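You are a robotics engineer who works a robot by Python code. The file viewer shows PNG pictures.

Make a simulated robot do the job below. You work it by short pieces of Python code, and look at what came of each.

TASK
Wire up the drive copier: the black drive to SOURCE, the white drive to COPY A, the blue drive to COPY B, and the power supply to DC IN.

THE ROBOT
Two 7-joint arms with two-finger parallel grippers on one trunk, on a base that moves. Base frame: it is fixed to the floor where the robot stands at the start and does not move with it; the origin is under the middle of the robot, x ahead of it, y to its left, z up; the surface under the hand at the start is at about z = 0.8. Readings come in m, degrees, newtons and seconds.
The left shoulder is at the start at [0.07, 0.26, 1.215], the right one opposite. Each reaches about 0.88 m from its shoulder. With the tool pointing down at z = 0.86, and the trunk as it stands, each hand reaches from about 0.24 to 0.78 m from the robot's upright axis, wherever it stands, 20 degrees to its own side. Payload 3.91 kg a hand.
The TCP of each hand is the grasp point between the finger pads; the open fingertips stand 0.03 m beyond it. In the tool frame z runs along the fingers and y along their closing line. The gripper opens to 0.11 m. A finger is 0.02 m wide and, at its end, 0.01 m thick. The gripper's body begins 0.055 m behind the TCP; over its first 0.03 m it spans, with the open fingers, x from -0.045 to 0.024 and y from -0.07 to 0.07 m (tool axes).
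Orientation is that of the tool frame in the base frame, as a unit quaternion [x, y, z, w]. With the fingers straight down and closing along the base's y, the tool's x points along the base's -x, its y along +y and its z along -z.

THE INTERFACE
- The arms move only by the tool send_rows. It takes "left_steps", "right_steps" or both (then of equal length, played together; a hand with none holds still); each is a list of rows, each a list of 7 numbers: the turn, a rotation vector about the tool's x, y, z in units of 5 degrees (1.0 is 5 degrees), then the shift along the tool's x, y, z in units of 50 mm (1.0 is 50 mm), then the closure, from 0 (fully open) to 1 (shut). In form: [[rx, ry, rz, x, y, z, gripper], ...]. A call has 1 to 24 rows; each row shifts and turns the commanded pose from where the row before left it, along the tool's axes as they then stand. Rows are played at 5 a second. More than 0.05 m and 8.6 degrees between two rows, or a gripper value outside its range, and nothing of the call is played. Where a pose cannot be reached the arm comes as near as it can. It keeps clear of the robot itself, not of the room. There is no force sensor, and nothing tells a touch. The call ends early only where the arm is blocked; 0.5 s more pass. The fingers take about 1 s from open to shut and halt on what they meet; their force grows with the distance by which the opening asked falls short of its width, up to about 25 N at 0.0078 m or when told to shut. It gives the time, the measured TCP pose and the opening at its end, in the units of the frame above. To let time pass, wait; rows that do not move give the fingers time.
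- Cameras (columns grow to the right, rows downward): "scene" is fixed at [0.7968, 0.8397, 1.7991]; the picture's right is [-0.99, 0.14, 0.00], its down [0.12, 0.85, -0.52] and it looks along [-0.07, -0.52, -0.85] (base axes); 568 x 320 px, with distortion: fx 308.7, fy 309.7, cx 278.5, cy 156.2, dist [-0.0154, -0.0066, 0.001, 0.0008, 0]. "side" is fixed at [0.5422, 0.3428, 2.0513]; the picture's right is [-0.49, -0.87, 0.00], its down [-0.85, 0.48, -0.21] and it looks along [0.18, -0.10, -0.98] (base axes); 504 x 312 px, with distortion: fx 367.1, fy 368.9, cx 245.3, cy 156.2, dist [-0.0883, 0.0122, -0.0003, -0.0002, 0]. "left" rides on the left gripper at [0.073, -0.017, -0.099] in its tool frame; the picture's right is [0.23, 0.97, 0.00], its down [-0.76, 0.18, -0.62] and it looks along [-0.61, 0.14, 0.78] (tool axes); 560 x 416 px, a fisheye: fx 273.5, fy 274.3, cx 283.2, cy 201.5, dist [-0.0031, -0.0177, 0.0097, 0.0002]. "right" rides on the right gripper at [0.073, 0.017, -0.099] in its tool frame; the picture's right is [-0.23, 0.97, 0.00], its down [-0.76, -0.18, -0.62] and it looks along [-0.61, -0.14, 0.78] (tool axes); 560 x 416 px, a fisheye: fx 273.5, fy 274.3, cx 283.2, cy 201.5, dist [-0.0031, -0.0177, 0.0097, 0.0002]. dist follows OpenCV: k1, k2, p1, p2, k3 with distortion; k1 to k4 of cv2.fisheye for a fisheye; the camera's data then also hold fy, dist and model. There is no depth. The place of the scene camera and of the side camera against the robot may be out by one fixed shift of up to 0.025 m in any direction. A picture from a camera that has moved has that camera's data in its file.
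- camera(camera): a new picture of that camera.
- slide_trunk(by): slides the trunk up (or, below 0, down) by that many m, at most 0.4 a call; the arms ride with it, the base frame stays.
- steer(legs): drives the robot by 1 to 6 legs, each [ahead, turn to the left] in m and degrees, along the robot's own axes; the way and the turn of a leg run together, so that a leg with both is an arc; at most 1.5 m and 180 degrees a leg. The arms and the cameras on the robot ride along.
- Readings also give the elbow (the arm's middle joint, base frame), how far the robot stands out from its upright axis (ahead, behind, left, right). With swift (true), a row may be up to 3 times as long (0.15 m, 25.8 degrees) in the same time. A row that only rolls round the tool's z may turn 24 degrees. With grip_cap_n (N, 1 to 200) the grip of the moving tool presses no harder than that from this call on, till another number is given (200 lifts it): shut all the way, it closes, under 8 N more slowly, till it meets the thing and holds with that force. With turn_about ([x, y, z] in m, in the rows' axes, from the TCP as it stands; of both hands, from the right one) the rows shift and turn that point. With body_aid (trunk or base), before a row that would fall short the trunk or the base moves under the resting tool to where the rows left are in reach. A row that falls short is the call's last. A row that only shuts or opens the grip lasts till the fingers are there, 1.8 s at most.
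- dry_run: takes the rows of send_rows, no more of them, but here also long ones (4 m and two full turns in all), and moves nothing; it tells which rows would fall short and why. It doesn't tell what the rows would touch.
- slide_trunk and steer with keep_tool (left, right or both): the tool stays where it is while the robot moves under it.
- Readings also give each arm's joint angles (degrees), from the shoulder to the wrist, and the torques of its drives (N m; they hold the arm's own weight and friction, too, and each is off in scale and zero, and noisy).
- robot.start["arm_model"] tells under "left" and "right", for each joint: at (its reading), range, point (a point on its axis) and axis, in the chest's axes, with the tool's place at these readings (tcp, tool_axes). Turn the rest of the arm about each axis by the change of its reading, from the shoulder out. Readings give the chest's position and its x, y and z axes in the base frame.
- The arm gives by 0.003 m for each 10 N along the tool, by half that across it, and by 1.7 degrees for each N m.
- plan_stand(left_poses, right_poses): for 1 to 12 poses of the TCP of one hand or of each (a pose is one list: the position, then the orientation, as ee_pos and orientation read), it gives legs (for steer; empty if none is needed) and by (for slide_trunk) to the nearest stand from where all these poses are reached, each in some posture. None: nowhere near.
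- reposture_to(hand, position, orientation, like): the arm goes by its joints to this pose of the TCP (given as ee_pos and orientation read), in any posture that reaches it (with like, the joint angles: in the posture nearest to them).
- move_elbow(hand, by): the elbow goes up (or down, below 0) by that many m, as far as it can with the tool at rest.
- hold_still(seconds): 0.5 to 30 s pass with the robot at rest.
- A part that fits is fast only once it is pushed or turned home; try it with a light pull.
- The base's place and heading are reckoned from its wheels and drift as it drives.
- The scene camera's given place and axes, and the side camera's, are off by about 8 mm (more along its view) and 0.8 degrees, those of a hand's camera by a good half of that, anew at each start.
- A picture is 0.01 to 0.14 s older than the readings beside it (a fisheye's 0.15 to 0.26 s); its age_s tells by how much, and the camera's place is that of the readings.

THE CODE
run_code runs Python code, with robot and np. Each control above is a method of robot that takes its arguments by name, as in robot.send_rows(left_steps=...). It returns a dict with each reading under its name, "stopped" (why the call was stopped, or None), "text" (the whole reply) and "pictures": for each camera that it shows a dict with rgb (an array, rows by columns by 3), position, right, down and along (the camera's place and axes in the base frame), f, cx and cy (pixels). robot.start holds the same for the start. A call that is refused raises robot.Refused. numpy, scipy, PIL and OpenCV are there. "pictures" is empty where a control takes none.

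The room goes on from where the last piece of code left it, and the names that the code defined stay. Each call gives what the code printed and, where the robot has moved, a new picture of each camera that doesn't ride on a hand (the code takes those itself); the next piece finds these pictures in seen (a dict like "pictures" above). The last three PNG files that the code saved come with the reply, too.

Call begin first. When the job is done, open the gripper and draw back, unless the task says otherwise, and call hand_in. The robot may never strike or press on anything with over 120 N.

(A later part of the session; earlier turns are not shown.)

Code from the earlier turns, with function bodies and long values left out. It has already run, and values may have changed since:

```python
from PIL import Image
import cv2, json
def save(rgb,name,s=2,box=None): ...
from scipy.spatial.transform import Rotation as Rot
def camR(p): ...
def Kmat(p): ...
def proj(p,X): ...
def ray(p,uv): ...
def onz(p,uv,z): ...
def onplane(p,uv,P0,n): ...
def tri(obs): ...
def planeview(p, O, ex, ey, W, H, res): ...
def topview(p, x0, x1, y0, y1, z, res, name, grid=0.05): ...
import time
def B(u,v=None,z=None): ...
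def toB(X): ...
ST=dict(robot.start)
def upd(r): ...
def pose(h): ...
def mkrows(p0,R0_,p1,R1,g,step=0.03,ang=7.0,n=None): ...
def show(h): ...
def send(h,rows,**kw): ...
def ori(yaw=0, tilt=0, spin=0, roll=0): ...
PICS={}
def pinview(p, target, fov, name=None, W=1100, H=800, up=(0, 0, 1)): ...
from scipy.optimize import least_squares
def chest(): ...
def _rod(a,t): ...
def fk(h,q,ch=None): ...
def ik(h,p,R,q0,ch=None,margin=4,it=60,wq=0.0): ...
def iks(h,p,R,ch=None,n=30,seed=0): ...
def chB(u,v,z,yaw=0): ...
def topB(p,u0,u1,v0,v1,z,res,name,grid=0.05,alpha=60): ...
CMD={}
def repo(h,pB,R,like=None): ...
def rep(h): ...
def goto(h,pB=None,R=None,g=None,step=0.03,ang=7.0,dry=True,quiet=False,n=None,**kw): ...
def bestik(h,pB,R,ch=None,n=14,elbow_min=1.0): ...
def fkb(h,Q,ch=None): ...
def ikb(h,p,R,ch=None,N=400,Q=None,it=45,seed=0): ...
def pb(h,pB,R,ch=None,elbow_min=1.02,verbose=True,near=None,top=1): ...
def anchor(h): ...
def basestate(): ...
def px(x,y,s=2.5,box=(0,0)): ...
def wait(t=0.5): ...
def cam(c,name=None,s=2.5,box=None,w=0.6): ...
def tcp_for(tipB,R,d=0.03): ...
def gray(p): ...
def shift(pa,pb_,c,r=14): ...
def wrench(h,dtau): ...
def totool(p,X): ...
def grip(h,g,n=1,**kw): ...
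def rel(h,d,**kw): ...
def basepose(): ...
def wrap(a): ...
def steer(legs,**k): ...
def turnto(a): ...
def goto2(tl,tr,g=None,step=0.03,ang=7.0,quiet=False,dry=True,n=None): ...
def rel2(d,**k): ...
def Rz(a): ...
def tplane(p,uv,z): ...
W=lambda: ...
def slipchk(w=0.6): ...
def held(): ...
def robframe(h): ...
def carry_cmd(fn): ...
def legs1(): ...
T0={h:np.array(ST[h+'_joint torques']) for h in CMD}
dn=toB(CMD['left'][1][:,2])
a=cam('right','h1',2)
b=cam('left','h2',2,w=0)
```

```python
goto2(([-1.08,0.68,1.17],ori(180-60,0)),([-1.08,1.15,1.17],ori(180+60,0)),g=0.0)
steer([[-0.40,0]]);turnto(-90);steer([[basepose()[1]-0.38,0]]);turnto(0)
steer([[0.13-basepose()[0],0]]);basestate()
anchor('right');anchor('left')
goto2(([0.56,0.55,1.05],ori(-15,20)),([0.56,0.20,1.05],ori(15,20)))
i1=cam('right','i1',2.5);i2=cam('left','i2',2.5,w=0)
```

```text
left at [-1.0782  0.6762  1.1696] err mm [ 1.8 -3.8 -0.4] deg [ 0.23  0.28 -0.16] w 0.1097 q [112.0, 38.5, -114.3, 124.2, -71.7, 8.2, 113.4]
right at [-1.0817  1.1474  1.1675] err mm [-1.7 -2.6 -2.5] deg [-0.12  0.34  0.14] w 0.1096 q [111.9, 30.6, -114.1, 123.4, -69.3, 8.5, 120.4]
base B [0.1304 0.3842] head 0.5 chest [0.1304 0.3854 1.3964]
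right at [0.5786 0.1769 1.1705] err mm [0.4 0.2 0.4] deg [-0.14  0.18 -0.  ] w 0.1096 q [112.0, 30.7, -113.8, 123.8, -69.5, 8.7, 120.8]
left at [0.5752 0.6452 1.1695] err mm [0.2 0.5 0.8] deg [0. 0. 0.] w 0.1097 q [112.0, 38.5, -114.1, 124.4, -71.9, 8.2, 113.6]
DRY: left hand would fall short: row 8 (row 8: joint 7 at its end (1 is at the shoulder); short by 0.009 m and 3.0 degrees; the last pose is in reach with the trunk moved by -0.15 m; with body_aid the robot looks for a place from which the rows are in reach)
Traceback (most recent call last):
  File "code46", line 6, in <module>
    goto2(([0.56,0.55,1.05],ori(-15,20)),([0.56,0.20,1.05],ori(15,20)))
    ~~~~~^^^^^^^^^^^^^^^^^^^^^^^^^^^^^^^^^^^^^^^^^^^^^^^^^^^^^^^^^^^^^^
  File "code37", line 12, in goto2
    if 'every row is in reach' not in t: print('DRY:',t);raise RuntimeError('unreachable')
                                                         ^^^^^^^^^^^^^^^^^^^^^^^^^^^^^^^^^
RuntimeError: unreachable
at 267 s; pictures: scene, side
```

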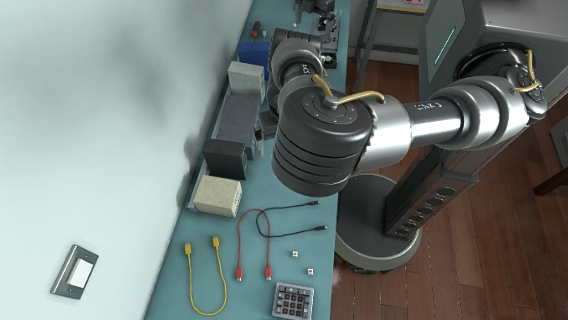

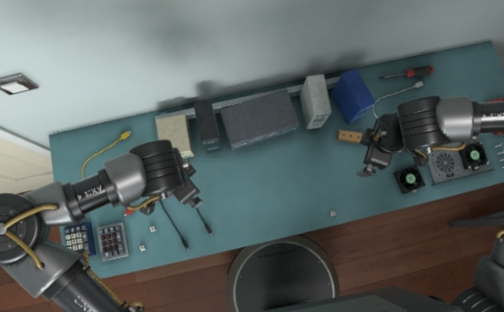

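```python
goto2(([0.62,0.56,0.97],ori(-25,22)),([0.62,0.22,0.97],ori(25,22)))
i1=cam('right','i1',2.5);i2=cam('left','i2',2.5,w=0);show('left');show('right')
```

```text
left at [0.6205 0.5599 0.9705] err mm [ 0.5 -0.1  0.5] deg [-0.04 -0.06  0.08] w 0.1097 q [80.0, 31.5, -115.7, 111.1, -47.1, -35.3, 134.1]
right at [0.6199 0.2197 0.97  ] err mm [-0.1 -0.3  0. ] deg [-0.31 -0.08 -0.16] w 0.1096 q [81.5, 29.2, -118.4, 111.3, -46.6, -35.8, 137.9]
left B [0.6203 0.5603 0.9712] z [ 0.3407 -0.1591 -0.9266] x [-0.8393  0.3927 -0.376 ] w 0.1097 q [80.0, 31.4, -115.6, 111.1, -47.2, -35.3, 134.3] elbowB [0.5311 0.8219 1.3246]
right B [0.6194 0.2196 0.9702] z [ 0.3413  0.1524 -0.9275] x [-0.8409 -0.3914 -0.3737] w 0.1096 q [81.5, 29.2, -118.4, 111.4, -46.5, -35.8, 137.8] elbowB [ 0.5438 -0.0347  1.333 ]
at 270 s; pictures: scene, side, i1.png, i2.png
```

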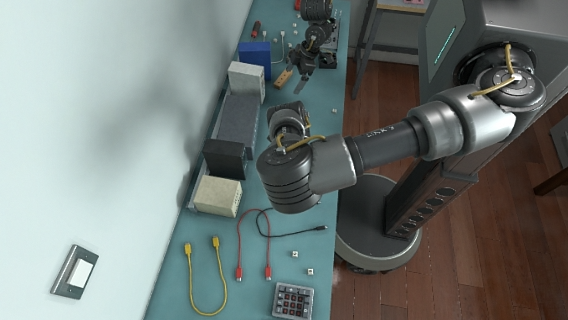

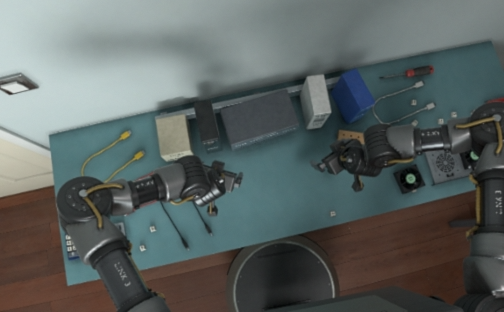

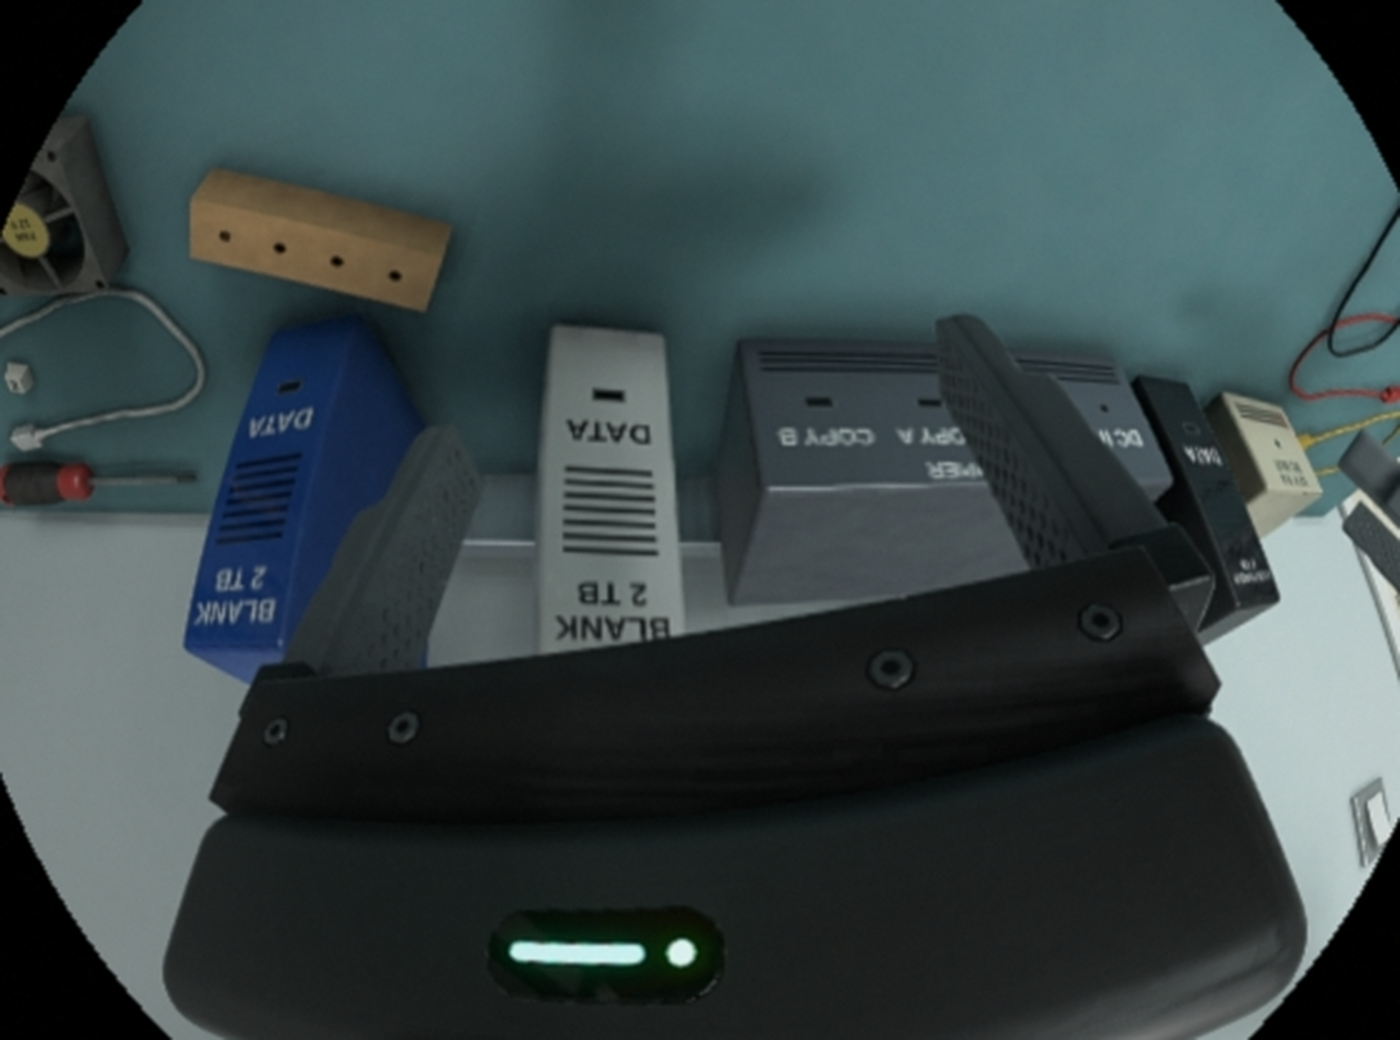

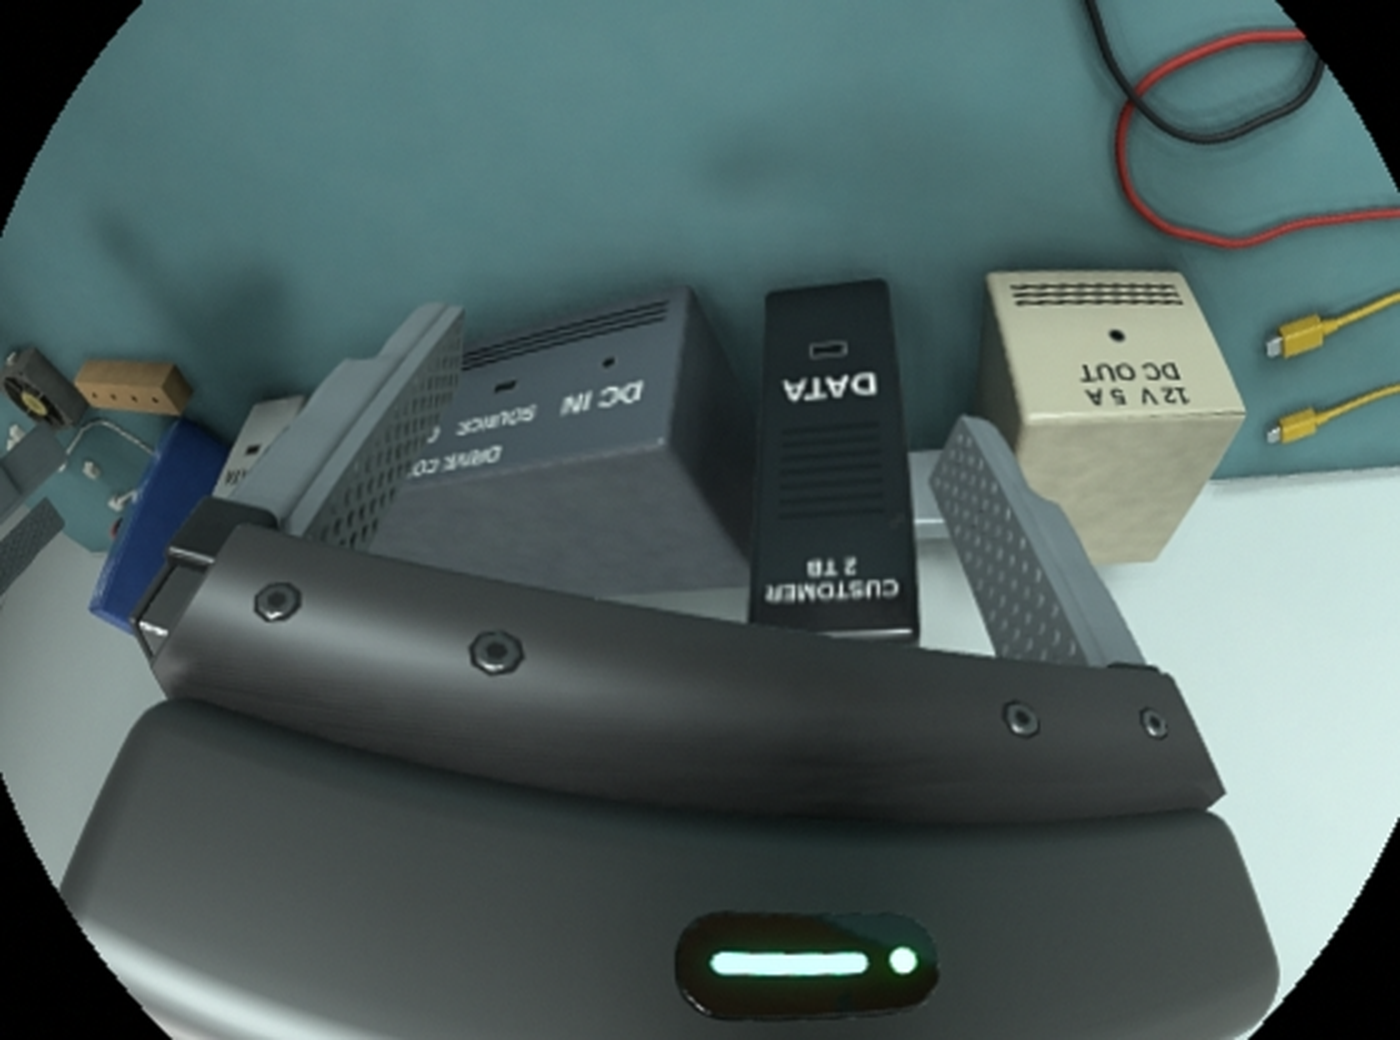

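```python
for nm,p,uvs in [('blue',i1,[(272,333),(358,315)]),('white',i1,[(551,326),(664,335)]),('copier',i1,[(740,338),(1106,352)]),('copierL',i2,[(692,287)]),('black',i2,[(766,291),(886,278)]),('psu',i2,[(985,272),(1182,272)]),('block',i1,[(213,169),(452,224)])]:
    print(nm,[toB(onz(p,px(*uv),0.80)) for uv in uvs])
for nm,a_,b_ in [('dcin',(1104,408),(608,362)),('black',(1191,428),(828,349)),('psu',(1277,442),(1117,335)),('white',(609,395),(253,450)),('copTL',(1172,486),(662,441)),('psuTR',(1320,492),(1246,411))]:
    X,e=tri([(i1,px(*a_)),(i2,px(*b_))]);print(nm,toB(X),e)
print('blk holes',[toB(onz(i1,px(*uv),0.82)) for uv in [(225,236),(395,275),(190,258),(426,312)]])
```

```text
blue [array([0.7609, 0.0404, 0.8   ]), array([0.7483, 0.0912, 0.8   ])]
white [array([0.7511, 0.1867, 0.8   ]), array([0.7516, 0.2416, 0.8   ])]
copier [array([0.7486, 0.2791, 0.8   ]), array([0.7131, 0.4982, 0.8   ])]
copierL [array([0.7195, 0.514 , 0.8   ])]
black [array([0.7266, 0.5472, 0.8   ]), array([0.724, 0.602, 0.8  ])]
psu [array([0.7226, 0.6473, 0.8   ]), array([0.7209, 0.7474, 0.8   ])]
block [array([0.6604, 0.0354, 0.8   ]), array([0.6929, 0.1415, 0.8   ])]
dcin [0.7208 0.4799 0.8401] [array([-0.1,  0.6]), array([-0. , -0.8])]
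black [0.7261 0.5745 0.838 ] [array([-0.1,  0.8]), array([-0. , -1.3])]
psu [0.7247 0.7012 0.8352] [array([-0.2,  1.1]), array([-0., -2.])]
white [0.7473 0.2147 0.8443] [array([0. , 0.4]), array([-0. , -0.3])]
copTL [0.7186 0.5117 0.8883] [array([ 0.1, -0.5]), array([0.1, 0.6])]
psuTR [0.7283 0.7547 0.8738] [array([-0.1,  0.9]), array([ 0. , -1.8])]
blk holes [array([0.6815, 0.0454, 0.82  ]), array([0.7048, 0.1201, 0.82  ]), array([0.6921, 0.0235, 0.82  ]), array([0.7259, 0.1318, 0.82  ])]
at 270 s; pictures: none, as the robot has not moved
```

```python
BOX={'blue':((0.7609,0.0404),(0.7483,0.0912),0.13,0.17),'white':((0.751,0.187),(0.7516,0.2416),0.13,0.17),'copier':((0.7486,0.279),(0.7175,0.514),0.135,0.092),
'black':((0.7266,0.547),(0.724,0.602),0.13,0.17),'psu':((0.7226,0.647),(0.721,0.752),0.13,0.08),'block':((0.6604,0.0354),(0.6929,0.1415),0.03,0.03),'fan1':((0.60,-0.13),(0.60,-0.03),0.09,0.035),'fan2':((0.45,-0.14),(0.45,-0.03),0.09,0.035),'keypad':((0.44,0.91),(0.44,1.13),0.14,0.035)}
def boxpts(x0,x1,y0,y1,z0,z1,d=0.008):
    g=[np.linspace(a,b,max(2,int((b-a)/d)+1)) for a,b in((x0,x1),(y0,y1),(z0,z1))]
    return np.stack(np.meshgrid(*g,indexing='ij'),-1).reshape(-1,3)
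def handpts(h,w):
    s=-1 if h=='left' else 1
    return {'finger':np.vstack([boxpts(-.01,.01,w/2,w/2+.01,0.01,.03,.005),boxpts(-.01,.01,-w/2-.01,-w/2,0.01,.03,.005),boxpts(-.012,.012,w/2,w/2+.02,-.055,.01),boxpts(-.012,.012,-w/2-.02,-w/2,-.055,.01)]),
      'body':np.vstack([boxpts(-.045,.024,-.07,.07,-.085,-.055),boxpts(-.05,.05,-.07,.07,-.15,-.085,.015),boxpts(-.06,.06,-.06,.06,-.25,-.15,.02)]),
      'cam':boxpts(.05,.10,s*.017-.025,s*.017+.025,-.15,-.08,.012)}
def sdbox(X,b):
    a,c,dep,ht=b;a=np.array(a);c=np.array(c);L=np.linalg.norm(c-a);e=(c-a)/L;n=np.array([e[1],-e[0]])
    q=np.stack([abs((X[:,:2]-a)@e-L/2)-L/2,abs((X[:,:2]-a)@n-dep/2)-dep/2,abs(X[:,2]-0.8-ht/2)-ht/2],1)
    return np.linalg.norm(np.maximum(q,0),axis=1)+np.minimum(q.max(1),0)
ZT=0.80;WALL=0.915
def clear(h,pB,R,w=0.11):
    out={}
    for part,Pt in handpts(h,w).items():
        X=np.asarray(pB)+toB(Pt@R.T)
        d={k:sdbox(X,b).min() for k,b in BOX.items()};d['table']=X[:,2].min()-ZT;d['wall']=WALL-X[:,0].max()
        k=min(d,key=d.get);out[part]=(round(float(d[k]),4),k)
    return out
def minclear(h,pB,R,w=0.11): return min(v[0] for v in clear(h,pB,R,w).values())
def pathclear(h,pB,R,w=0.11,n=8):
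    p0,R0_=CMD[h];p0=toB(p0);rv=Rot.from_matrix(R0_.T@R).as_rotvec()
    return min(minclear(h,p0+(np.asarray(pB)-p0)*t,R0_@Rot.from_rotvec(rv*t).as_matrix(),w) for t in np.linspace(0,1,n)[1:])
CAL={'left':[i2],'right':[i1]}
def calviews(h,L):
    for pB,R in L:
        c=pathclear(h,pB,R)
        if c<0.02: print('skip clear',pB,c);continue
        try: goto(h,pB,R,quiet=True)
        except RuntimeError as e:
            if 'unreach' in str(e): continue
            raise
        CAL[h].append(cam(h,w=0.8))
goto('right',[0.60,0.08,1.05],ori(25,15))
LV=[([0.64,0.60,0.90],ori(0,28)),([0.64,0.50,0.89],ori(0,30)),([0.63,0.68,0.89],ori(0,30)),([0.62,0.66,0.90],ori(-35,30)),([0.64,0.64,0.93],ori(-60,20)),
([0.62,0.56,0.90],ori(-10,40)),([0.63,0.52,0.91],ori(20,30)),([0.64,0.58,0.94],ori(0,20,0,20)),([0.64,0.58,0.94],ori(0,20,0,-20)),([0.60,0.58,0.89],ori(-15,12)),([0.64,0.44,0.89],ori(-10,30)),([0.63,0.58,0.92],ori(0,30,40)),([0.66,0.60,1.03],ori(-10,10))]
calviews('left',LV);print(len(CAL['left']))
goto('left',[0.58,0.74,1.05],ori(-25,15))
```

```text
right at [0.5996 0.0807 1.0513] err mm [-0.4  0.7  1.3] deg [ 0.25 -0.26  0.18] w 0.1096 q [94.0, 51.2, -118.2, 120.4, -54.7, -20.0, 128.6]
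DRY: left hand would fall short: row 6 (row 6: the arm would meet the robot's body; short by 0.0 m and 3.0 degrees; another posture of the arm reaches the last pose; with body_aid the robot looks for a place from which the rows are in reach)
13
left at [0.5784 0.7411 1.0492] err mm [-1.6  1.1 -0.8] deg [0.02 0.13 0.27] w 0.1097 q [86.2, 61.1, -107.8, 120.6, -59.2, -20.0, 119.0]
at 305 s; pictures: scene, side
```

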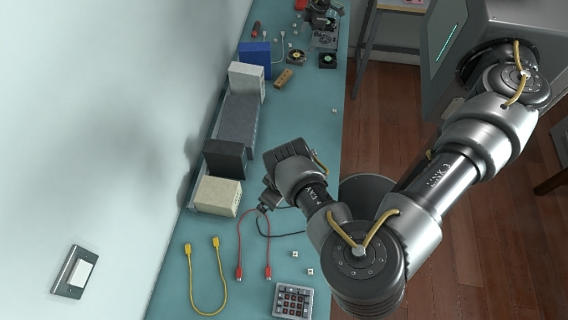

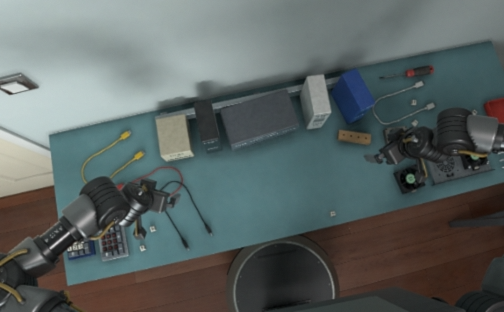

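```python
RV=[([0.66,0.21,0.90],ori(0,28)),([0.66,0.31,0.89],ori(0,30)),([0.64,0.12,0.91],ori(0,30)),([0.64,0.14,0.91],ori(35,30)),([0.66,0.16,0.94],ori(60,20)),
([0.64,0.24,0.90],ori(10,40)),([0.65,0.28,0.91],ori(-20,30)),([0.66,0.22,0.94],ori(0,20,0,20)),([0.66,0.22,0.94],ori(0,20,0,-20)),([0.62,0.22,0.89],ori(15,12)),([0.66,0.38,0.89],ori(10,30)),([0.65,0.22,0.92],ori(0,30,-40)),([0.68,0.20,1.03],ori(10,10))]
calviews('right',RV);print(len(CAL['right']))
goto('right',[0.58,0.02,1.05],ori(25,15))
def montage(L,name,cols=4,s=0.75):
    ims=[cv2.resize(p['rgb'][:280],None,fx=s,fy=s) for p in L]
    while len(ims)%cols: ims.append(np.zeros_like(ims[0]))
    Image.fromarray(np.vstack([np.hstack(ims[i:i+cols]) for i in range(0,len(ims),cols)])).save(name)
montage(CAL['left'],'mL.png');montage(CAL['right'],'mR.png')
```

```text
14
right at [0.5806 0.0203 1.0505] err mm [0.6 0.3 0.5] deg [-0.12 -0.14 -0.1 ] w 0.1096 q [86.1, 63.1, -107.9, 120.4, -58.6, -19.8, 117.2]
at 339 s; pictures: scene, side, mL.png, mR.png
```

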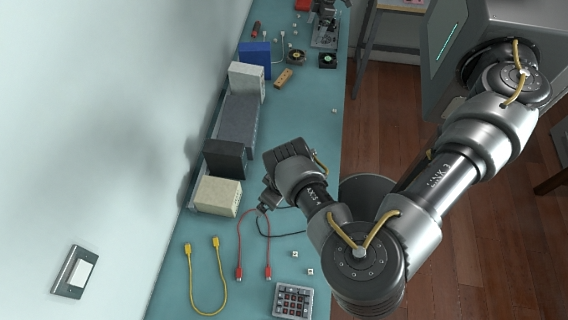

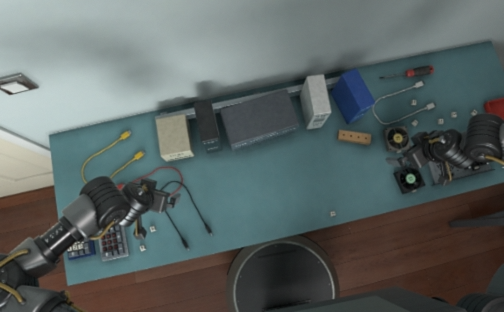

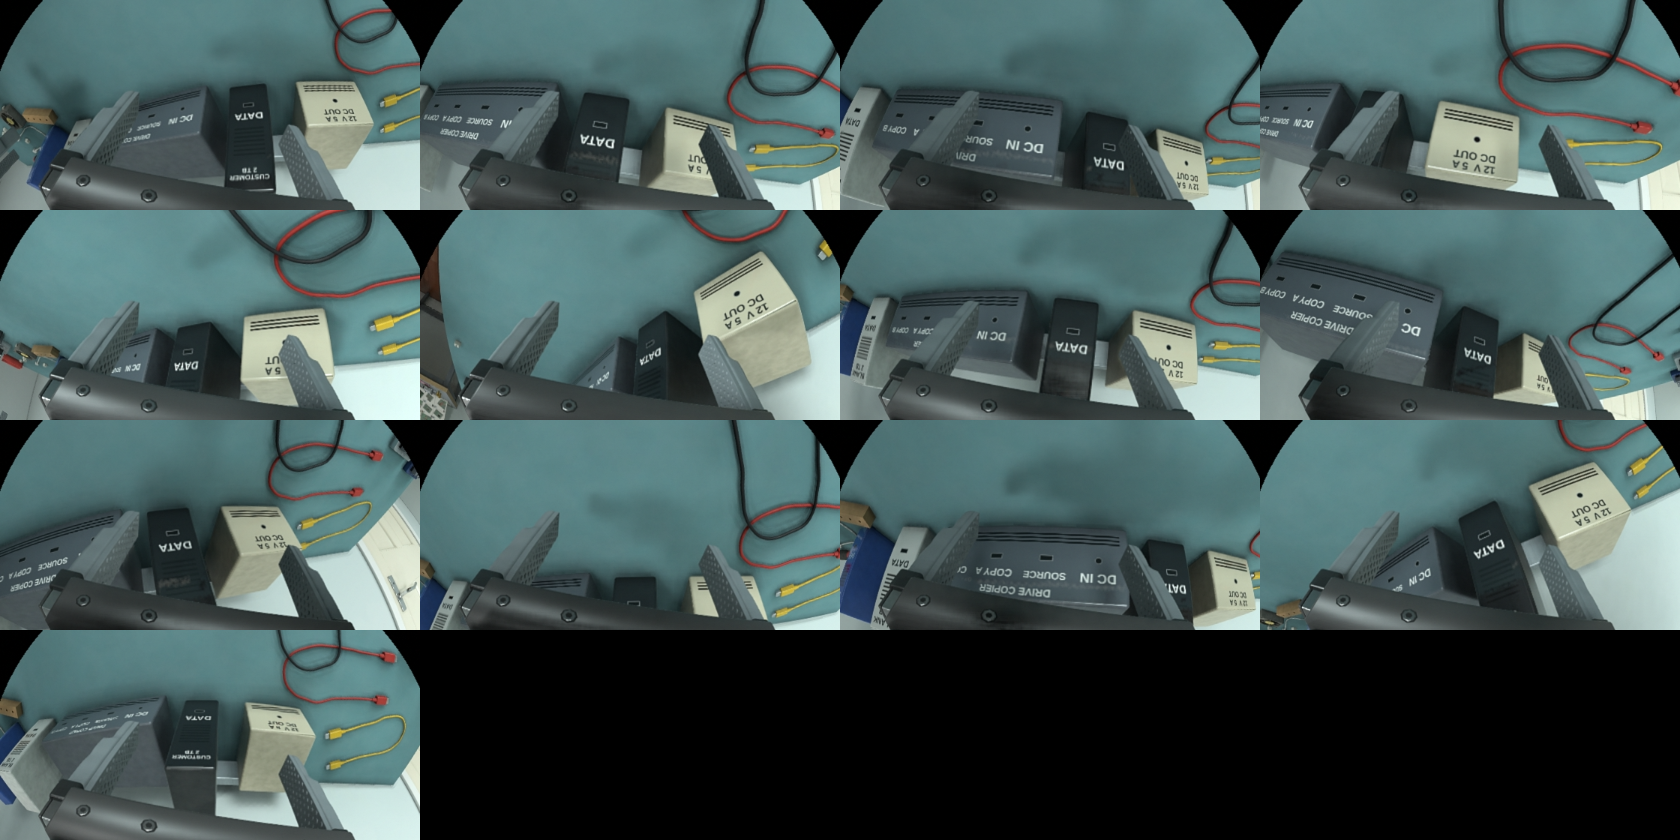

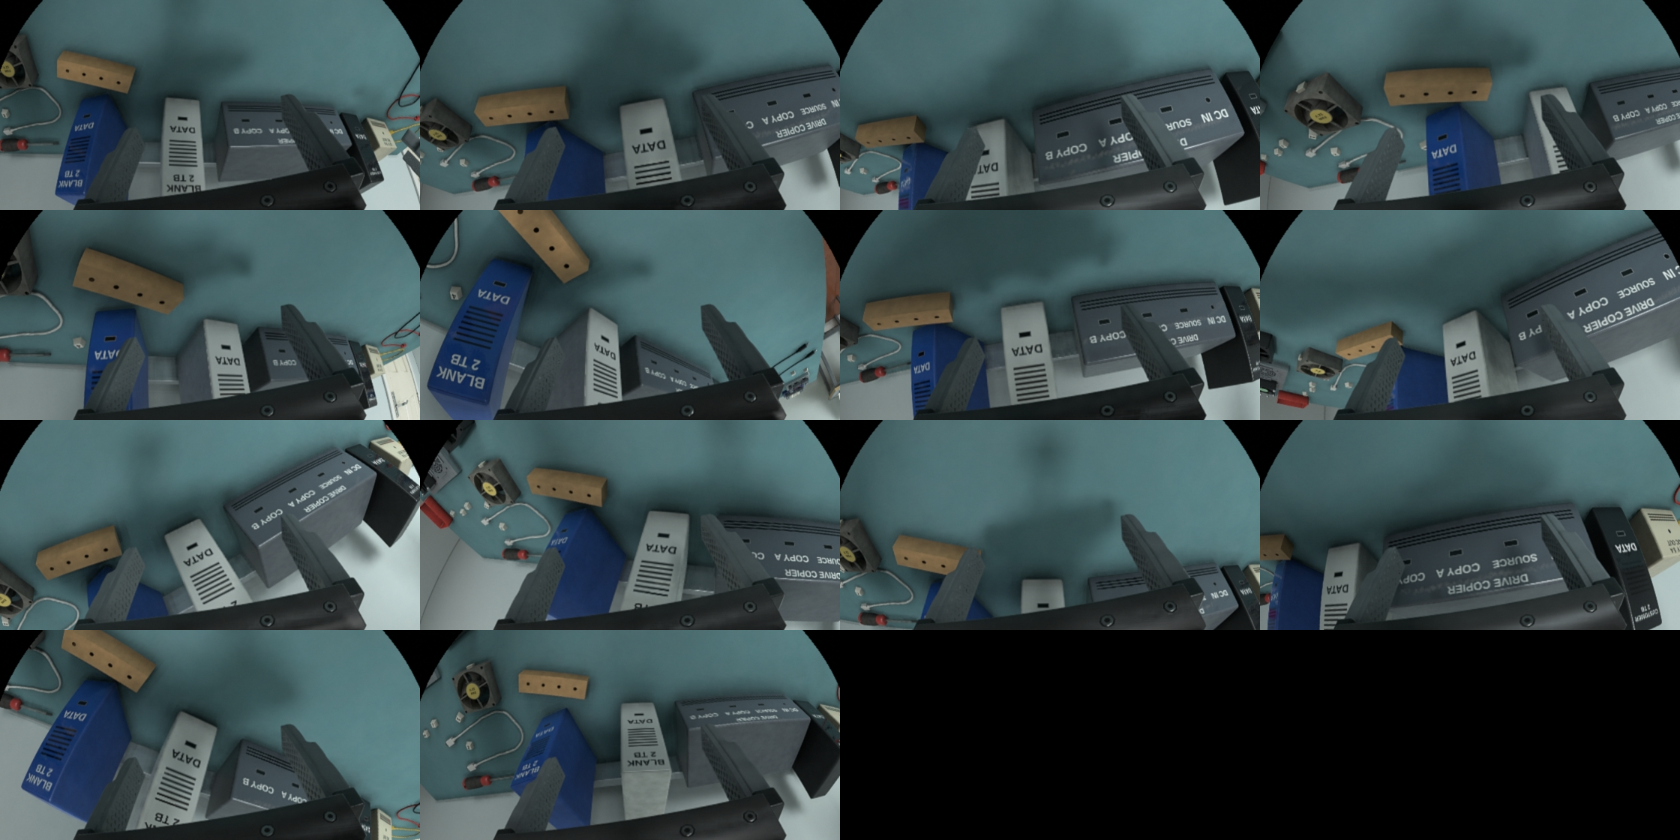

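```python
from scipy.sparse import lil_matrix
def polymask(polys):
    m=np.zeros((416,560),np.uint8)
    for P_ in polys: cv2.fillPoly(m,[np.round(np.array(P_)/2.5).astype(np.int32)],1)
    m=cv2.dilate(m,np.ones((5,5),np.uint8))
    yy,xx=np.mgrid[:416,:560];m[np.hypot(xx-283.2,yy-201.5)>293]=1
    return m==0
BODY={'left':[(0,1040),(60,880),(130,620),(165,540),(195,490),(280,510),(370,550),(700,612),(1000,655),(1175,665),(1300,950),(1300,1040)],
      'right':[(160,1040),(160,950),(240,715),(258,665),(420,665),(700,628),(1035,568),(1180,525),(1217,575),(1320,900),(1300,1040)]}
MASK={'left':polymask([[(228,497),(350,360),(380,355),(425,300),(468,305),(465,390),(370,552)],[(928,480),(962,412),(990,420),(1035,490),(1060,500),(1145,665),(995,660)],BODY['left']]),
      'right':polymask([[(283,665),(355,510),(380,500),(425,428),(455,422),(487,480),(420,665)],[(935,318),(975,312),(1025,370),(1055,372),(1150,530),(1035,570),(938,385)],BODY['right']])}
# nominal mounts
EXT0={}
for h in CAL:
    ts=[(p['position']-p['tcp'])@p['Rt'] for p in CAL[h]];Rs=Rot.from_matrix([p['Rt'].T@camR(p) for p in CAL[h]])
    EXT0[h]=(np.mean(ts,0),Rs.mean().as_matrix());print(h,EXT0[h][0],np.std(ts,0),np.degrees((Rs*Rs.mean().inv()).magnitude()).round(2))
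EXT={h:(EXT0[h][0].copy(),EXT0[h][1].copy()) for h in EXT0}
def setpose(p,tcp,Rt):
    t,Rm=EXT[p['hand']];q=dict(p);C=Rt@Rm
    q.update(position=tcp+Rt@t,right=C[:,0],down=C[:,1],along=C[:,2],tcp=tcp,Rt=Rt);return q
def fused(p,a=0.5):
    pc,Rc_=p['cmd'];tcp=p.get('tcp_m',p['tcp']);Rt=p.get('Rt_m',p['Rt'])
    q=setpose(p,a*pc+(1-a)*tcp,Rot.from_rotvec(a*Rot.from_matrix(Rc_@Rt.T).as_rotvec()).as_matrix()@Rt)
    q['tcp_m']=tcp;q['Rt_m']=Rt;return q
def face(nm):
    a,c,dep,ht=BOX[nm];a=np.array(a);c=np.array(c);L=np.linalg.norm(c-a);e=(c-a)/L
    return B(*a,0.8),B(*e,0),L,ht
def faceview(p,nm,res=0.0004,z0=-0.005,z1=0.1,m=0.01):
    O,e,L,ht=face(nm)
    return planeview(p,O+e*(L+m)+[0,0,z1],-e,[0,0,-1],int((L+2*m)/res),int((z1-z0)/res),res)
VIEWS=[fused(p) for h in CAL for p in CAL[h]]
ims=[faceview(VIEWS[3],'psu'),faceview(VIEWS[1],'black'),faceview(VIEWS[10],'copier'),faceview(VIEWS[14],'white'),faceview(VIEWS[16],'blue')]
Image.fromarray(np.hstack(ims)).save('faces.png')
```

```text
left [ 0.0725 -0.0167 -0.0991] [0.0007 0.001  0.0008] [0.14 0.21 0.19 0.23 0.1  0.12 0.1  0.15 0.18 0.16 0.25 0.15 0.13]
right [ 0.0742  0.0171 -0.0984] [0.001  0.0009 0.0007] [0.11 0.18 0.09 0.11 0.07 0.16 0.08 0.12 0.13 0.06 0.08 0.06 0.13 0.14]
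at 339 s; pictures: faces.png
```

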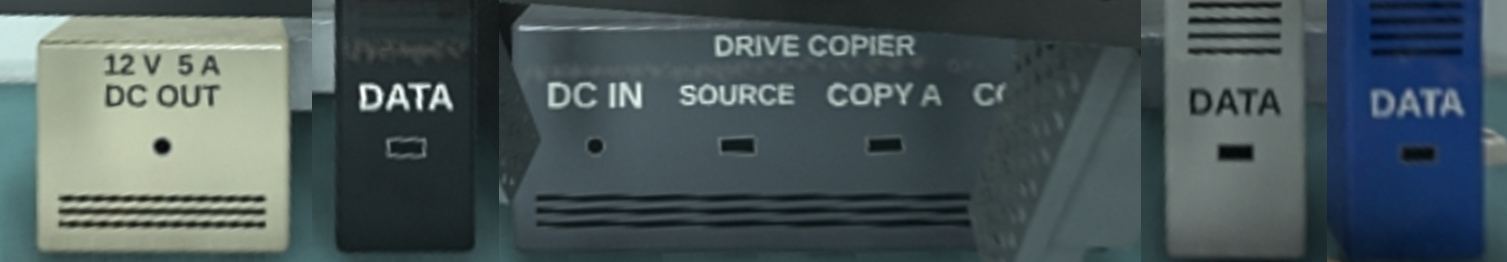

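```python
offs=dict(zip(['psu','black','copier','white','blue'],np.cumsum([0]+[i.shape[1] for i in ims[:-1]])));print(offs)
def fpt(nm,x,y,res=0.0004,m=0.01):
    O,e,L,ht=face(nm);return O+e*(L+m)+np.array([0,0,0.1])-e*(x-offs[nm])*res-np.array([0,0,y*res])
FD={'psu':{'P':(162,146),'a':(120,65),'b':(200,65),'c':(122,96),'d':(190,96),'e':(66,211),'f':(260,211)},
'black':{'P':(406,147),'a':(382,98),'b':(432,98)},
'copier':{'DC':(595,146),'S':(737,146),'A':(884,145),'B':(1031,145),'a':(566,96),'b':(626,96),'c':(700,96),'d':(775,96),'e':(848,96),'f':(915,96),'g':(995,96),'h':(1062,96),'i':(735,46),'j':(895,46),'k':(812,46)},
'white':{'P':(1235,152),'a':(1210,102),'b':(1260,102),'c':(1210,-75),'d':(1260,-75)},
'blue':{'P':(1418,153),'a':(1393,103),'b':(1442,103),'c':(1393,-75),'d':(1442,-75)}}
FE={}
for nm in FD:
    O,e,L,ht=face(nm)
    for k,xy in FD[nm].items(): FE[nm+'_'+k]=dict(X=fpt(nm,*xy),ex=-e,ey=np.array([0,0,-1.]),face=nm)
for i,uv in enumerate([(225,236),(280,248),(337,261),(395,275)]):
    FE['blk%d'%i]=dict(X=onz(VIEWS[13],px(*uv),0.826),ex=B(0,-1,0),ey=B(-1,0,0),face='blk')
def patch(p,F,X,r,res=0.0004):
    n=2*r+1;ii,jj=np.meshgrid(np.arange(n)-r,np.arange(n)-r)
    Xs=X+ii.reshape(-1,1)*res*F['ex']+jj.reshape(-1,1)*res*F['ey']
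    uv=proj(p,Xs).astype(np.float32)
    if 'g' not in p: p['g']=gray(p)
    mx,my=uv[:,0].reshape(n,n),uv[:,1].reshape(n,n)
    mk=p.get('mask',MASK[p['hand']])
    return cv2.remap(p['g'],mx,my,cv2.INTER_CUBIC),cv2.remap(mk.astype(np.uint8),mx,my,cv2.INTER_NEAREST)
def quality(p,F):
    n=np.cross(F['ey'],F['ex']);d=p['position']-F['X'];L=np.linalg.norm(d)
    return (d@n)/L,L
def occl(p,F):
    X=toB(F['X']+np.linspace(0.05,1,30)[:,None]*(p['position']-F['X']))
    return any(sdbox(X,b).min()<0.002 for k,b in BOX.items() if k!=F['face'] and not(k=='block' and F['face']=='blk'))
def match(p,F,S=15,r=22,thr=0.8,X=None):
    X=F['X'] if X is None else X
    c,L=quality(p,F)
    if c<0.45 or L>0.33 or occl(p,F): return None
    im,mk=patch(p,F,X,r+S)
    if mk[S:-S,S:-S].mean()<0.97: return None
    cc=cv2.matchTemplate(im,F['T'],cv2.TM_CCOEFF_NORMED)
    j,i=np.unravel_index(cc.argmax(),cc.shape)
    if cc.max()<thr or min(i,j)==0 or max(i,j)==2*S: return None
    di=0.5*(cc[j,i-1]-cc[j,i+1])/(cc[j,i-1]-2*cc[j,i]+cc[j,i+1]);dj=0.5*(cc[j-1,i]-cc[j+1,i])/(cc[j-1,i]-2*cc[j,i]+cc[j+1,i])
    return proj(p,X+0.0004*((i+di-S)*F['ex']+(j+dj-S)*F['ey']))[0],cc.max()
def maketemplates(V,r=22):
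    for k,F in FE.items():
        best=None
        for p in V:
            c,L=quality(p,F)
            if c<0.5 or occl(p,F): continue
            im,mk=patch(p,F,F['X'],r+5)
            if mk.min()==0: continue
            if best is None or c/L>best[0]: best=(c/L,im[5:-5,5:-5])
        F['T']=None if best is None else best[1]
def getobs(V,S):
    return [(i,k,m[0]) for i,p in enumerate(V) for k,F in FE.items() if F['T'] is not None for m in [match(p,F,S)] if m is not None]
def BA(V0,obs,sp=0.0007,sr=0.17,fixext=False):
    keys=sorted({k for _,k,_ in obs});ki={k:i for i,k in enumerate(keys)};nv=len(V0);hs=['left','right']
    byv=[([ki[k] for i,k,_ in obs if i==v],np.array([u for i,k,u in obs if i==v])) for v in range(nv)]
    X0=np.array([FE[k]['X'] for k in keys])
    def unpack(x):
        if not fixext:
            for a,h in enumerate(hs): EXT[h]=(EXT0[h][0]+x[6*a:6*a+3]*1e-3,Rot.from_rotvec(np.radians(x[6*a+3:6*a+6])).as_matrix()@EXT0[h][1])
        d=x[12:12+6*nv].reshape(nv,6)
        V=[setpose(p,p['tcp']+d[i,:3]*1e-3,Rot.from_rotvec(np.radians(d[i,3:])).as_matrix()@p['Rt']) for i,p in enumerate(V0)]
        return V,X0+x[12+6*nv:].reshape(-1,3)*1e-3,d
    def f(x):
        V,X,d=unpack(x)
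        r=[((proj(V[i],X[idx])-u)/0.25).ravel() for i,(idx,u) in enumerate(byv) if len(idx)]
        return np.concatenate(r+[(d/np.r_[[sp*1e3]*3,[sr]*3]).ravel(),x[:12]/np.tile([4,4,4,.5,.5,.5],2),x[12+6*nv:]/30])
    n=12+6*nv+3*len(keys)
    s=least_squares(f,np.zeros(n),loss='soft_l1',f_scale=2.0,max_nfev=25)
    V,X,d=unpack(s.x)
    for k,x in zip(keys,X): FE[k]['X']=x
    res=s.fun[:2*len(obs)]*0.25
    cov=np.linalg.inv(s.jac.T@s.jac)
    print('obs',len(obs),'rms px %.3f med %.3f'%(res.std(),np.median(abs(res))),'\next',s.x[:12].round(2),'\n sd',np.sqrt(np.diag(cov))[:12].round(2),'\npose corr rms',np.sqrt((d**2).mean(0)).round(2))
    return V
t=time.time()
V0=VIEWS;V=V0
for it,S in enumerate((18,8,6)):
    maketemplates(V);obs=getobs(V,S);V=BA(V0,obs)
    for nm in FD:
        Xs=np.array([F['X'] for F in FE.values() if F['face']==nm])
        e=np.linalg.svd(Xs[:,:2]-Xs[:,:2].mean(0))[2][0];e=np.r_[e,0];e*=np.sign(e@B(0,-1,0))
        if nm in('psu','copier'):
            for F in FE.values():
                if F['face']==nm: F['ex']=e
print(time.time()-t)
for k,F in FE.items(): print(k,toB(F['X']),sum(1 for o in obs if o[1]==k))
```

```text
{'psu': np.int64(0), 'black': np.int64(312), 'copier': np.int64(499), 'white': np.int64(1141), 'blue': np.int64(1327)}
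obs 307 rms px 0.041 med 0.026 
ext [-2.76 -0.57  0.05  0.15  0.53 -0.31 -0.35  3.64 -2.81 -0.33 -0.13 -0.03] 
 sd [0.85 0.74 0.94 0.12 0.14 0.11 0.75 0.67 0.87 0.11 0.13 0.11] 
pose corr rms [0.3  0.31 0.28 0.04 0.03 0.06]
obs 340 rms px 0.040 med 0.023 
ext [-2.84 -0.68 -0.03  0.13  0.55 -0.31 -0.44  3.67 -2.81 -0.34 -0.13 -0.02] 
 sd [0.83 0.7  0.93 0.11 0.14 0.11 0.73 0.65 0.86 0.11 0.13 0.11] 
pose corr rms [0.32 0.3  0.32 0.04 0.04 0.06]
obs 339 rms px 0.040 med 0.023 
ext [-2.85 -0.67 -0.04  0.13  0.55 -0.31 -0.43  3.68 -2.81 -0.34 -0.13 -0.02] 
 sd [0.83 0.7  0.93 0.11 0.14 0.11 0.73 0.65 0.86 0.11 0.13 0.11] 
pose corr rms [0.32 0.3  0.32 0.04 0.04 0.06]
39.758893728256226
psu_P [0.7164 0.6958 0.8441] 8
psu_a [0.7164 0.7122 0.8755] 7
psu_b [0.7171 0.6814 0.8756] 10
psu_c [0.7164 0.7114 0.8635] 7
psu_d [0.7169 0.6851 0.8635] 8
psu_e [0.716  0.7338 0.8191] 7
psu_f [0.7177 0.6575 0.8187] 11
black_P [0.7199 0.5731 0.8433] 12
black_a [0.7196 0.5838 0.8633] 11
black_b [0.7206 0.5646 0.8632] 11
copier_DC [0.7159 0.4851 0.8452] 9
copier_S [0.7231 0.4336 0.8472] 14
copier_A [0.7308 0.3766 0.8476] 10
copier_B [0.7388 0.3182 0.8465] 10
copier_a [0.7147 0.4963 0.8646] 9
copier_b [0.7182 0.4711 0.8636] 8
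copier_c [0.7214 0.4478 0.8668] 11
copier_d [0.7254 0.4187 0.8668] 12
copier_e [0.7293 0.3902 0.8665] 9
copier_f [0.7331 0.3632 0.8656] 12
copier_g [0.7373 0.332  0.8655] 10
copier_h [0.7409 0.3058 0.8654] 11
copier_i [0.7235 0.4342 0.8863] 2
copier_j [0.732  0.3708 0.8854] 11
copier_k [0.7274 0.4042 0.8862] 8
white_P [0.7456 0.2193 0.845 ] 12
white_a [0.7462 0.2289 0.8641] 12
white_b [0.7457 0.2093 0.8642] 11
white_c [0.7463 0.2279 0.9336] 2
white_d [0.7458 0.2085 0.9336] 3
blue_P [0.7473 0.07   0.844 ] 6
blue_a [0.7457 0.0781 0.8632] 6
blue_b [0.7506 0.0592 0.8629] 6
blue_c [0.746  0.0777 0.9332] 3
blue_d [0.7508 0.0589 0.933 ] 3
blk0 [0.6801 0.0516 0.8224] 8
blk1 [0.683  0.0766 0.8223] 9
blk2 [0.6906 0.1016 0.8222] 10
blk3 [0.6983 0.1262 0.8221] 10
at 339 s; pictures: none, as the robot has not moved
```

```python
RAW=[p for h in CAL for p in CAL[h]]
def cmpose(a,b): return np.r_[toB(a[0]-b[0])*1e3,toB(np.degrees(Rot.from_matrix(a[1]@b[1].T).as_rotvec()))]
def camread(p):
    t,Rm=EXT0[p['hand']];Rt=camR(p)@Rm.T;return p['position']-Rt@t,Rt
for h,sl in(('left',slice(0,13)),('right',slice(13,27))):
    for nm,fn in(('cmd',lambda p:p['cmd']),('meas',lambda p:(p['tcp'],p['Rt'])),('camread',camread)):
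        D=np.array([cmpose((v['tcp'],v['Rt']),fn(p)) for v,p in zip(V[sl],RAW[sl])]);print(h,nm,D.mean(0).round(2),D.std(0).round(2))
VBA=V
# fingertips in tool frame with new mounts
for p,uvs in((VBA[0],[(463,308),(965,416),(461,386),(930,482)]),(VBA[13],[(450,425),(937,320),(484,478),(941,388)])):
    for uv in uvs: print(p['hand'],p['w'],tplane(p,px(*uv),0.03))
save(VBA[1]['rgb'],'z1.png',8,(140,105,220,200));save(VBA[1]['rgb'],'z2.png',8,(350,150,430,245))
```

```text
left cmd [ 0.18 -0.29 -0.16  0.02 -0.02  0.03] [0.54 0.37 0.48 0.09 0.1  0.13]
left meas [-0.12  0.15  0.16 -0.03  0.02 -0.03] [0.68 0.3  0.59 0.05 0.09 0.08]
left camread [-0.27  0.17  0.11 -0.03  0.01 -0.03] [0.58 0.92 0.58 0.05 0.09 0.04]
right cmd [ 0.27  0.21  0.27 -0.03  0.    0.04] [0.5  0.42 0.43 0.08 0.06 0.14]
right meas [-0.31 -0.09 -0.27  0.03 -0.   -0.04] [0.5  0.57 0.45 0.05 0.08 0.08]
right camread [-0.38 -0.07 -0.28  0.01  0.01 -0.05] [0.64 0.73 0.74 0.08 0.09 0.05]
left 0.1097 [ 0.0099 -0.0558  0.03  ]
left 0.1097 [0.01   0.0572 0.03  ]
left 0.1097 [-0.009  -0.0552  0.03  ]
left 0.1097 [-0.0094  0.0566  0.03  ]
right 0.1096 [ 0.0089 -0.0561  0.03  ]
right 0.1096 [0.0092 0.0567 0.03  ]
right 0.1096 [-0.0076 -0.0542  0.03  ]
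right 0.1096 [-0.0079  0.0567  0.03  ]
at 339 s; pictures: z1.png, z2.png
```

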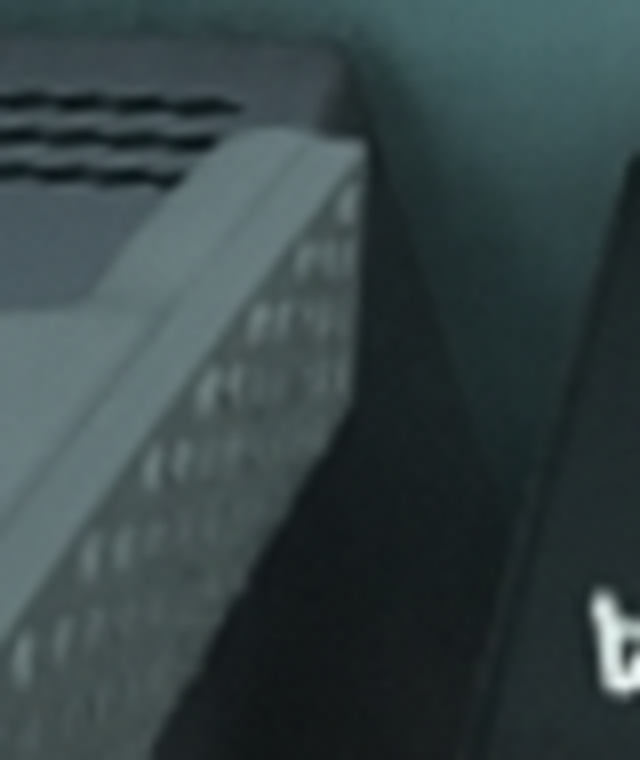

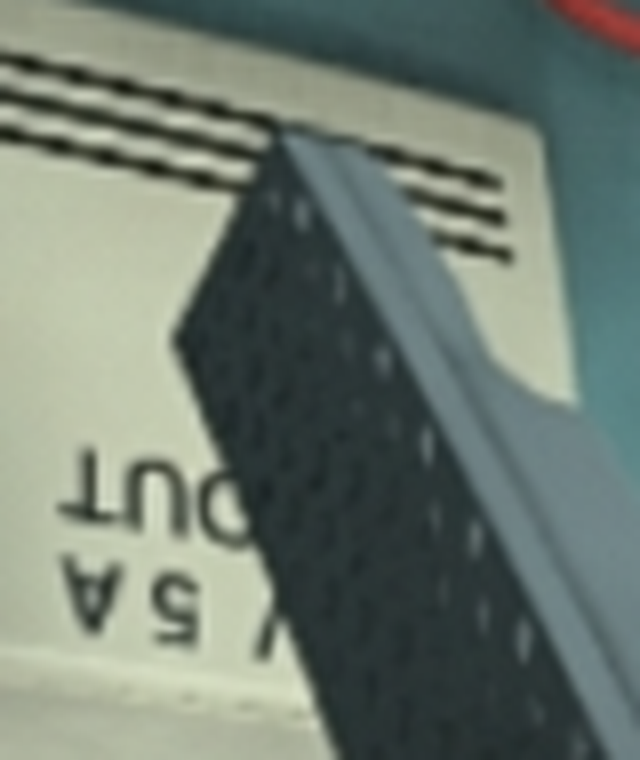

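```python
import pickle
pickle.dump((EXT,EXT0),open('ext.pkl','wb'))
_cam0=cam
def cam(c,name=None,s=2.5,box=None,w=0.7,a=0.33):
    p=_cam0(c,None,0,None,w)
    if c in('left','right'):
        pc,Rc_=p['cmd'];p2,R2=camread(p)
        ok=np.linalg.norm(pc-p['tcp'])<0.004
        wc=a if ok else 0
        tcp=wc*pc+(1-wc)*(0.6*p['tcp']+0.4*p2)
        Rt=Rot.from_matrix([Rc_,p['Rt'],R2]).mean(weights=[wc*0.6,0.4,0.4]).as_matrix()
        p=setpose(p,tcp,Rt)
    if name:
        PICS[name]=p
        if s: save(p['rgb'],name+'.png',s,box)
    return p
# face planes from features
FACE={}
for nm in FD:
    ks=[k for k,F in FE.items() if F['face']==nm and k.split('_')[1].islower() and k not in('copier_i',)]
    Xs=toB([FE[k]['X'] for k in ks]);A=np.polyfit(Xs[:,1],Xs[:,0],1)
    print(nm,'yaw',np.degrees(-np.arctan(A[0])).round(2),'res',(np.polyval(A,Xs[:,1])-Xs[:,0]).round(4))
    FACE[nm]=A
goto('left',[0.70,0.93,1.0],ori(-70,5))
y1=cam('left','y1',2)
topB(y1,0.5,0.92,0.7,1.15,0.803,0.0005,'y1t',0.05,30);
```

```text
psu yaw 1.26 res [ 0.     -0.      0.0001  0.0001 -0.0001 -0.    ]
black yaw 3.15 res [-0. -0.]
copier yaw 7.84 res [ 0.  0. -0. -0. -0. -0.  0.  0. -0.  0.]
white yaw -1.5 res [ 0.      0.     -0.0001 -0.    ]
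blue yaw 14.47 res [ 0.0001  0.     -0.0001 -0.    ]
left at [0.6979 0.9292 1.0007] err mm [-2.1 -0.8  0.7] deg [ 0.13 -0.22  0.18] w 0.1097 q [83.7, 47.2, -116.2, 52.7, -59.3, 18.7, 30.7]
at 342 s; pictures: scene, side, y1.png, y1t.png
```

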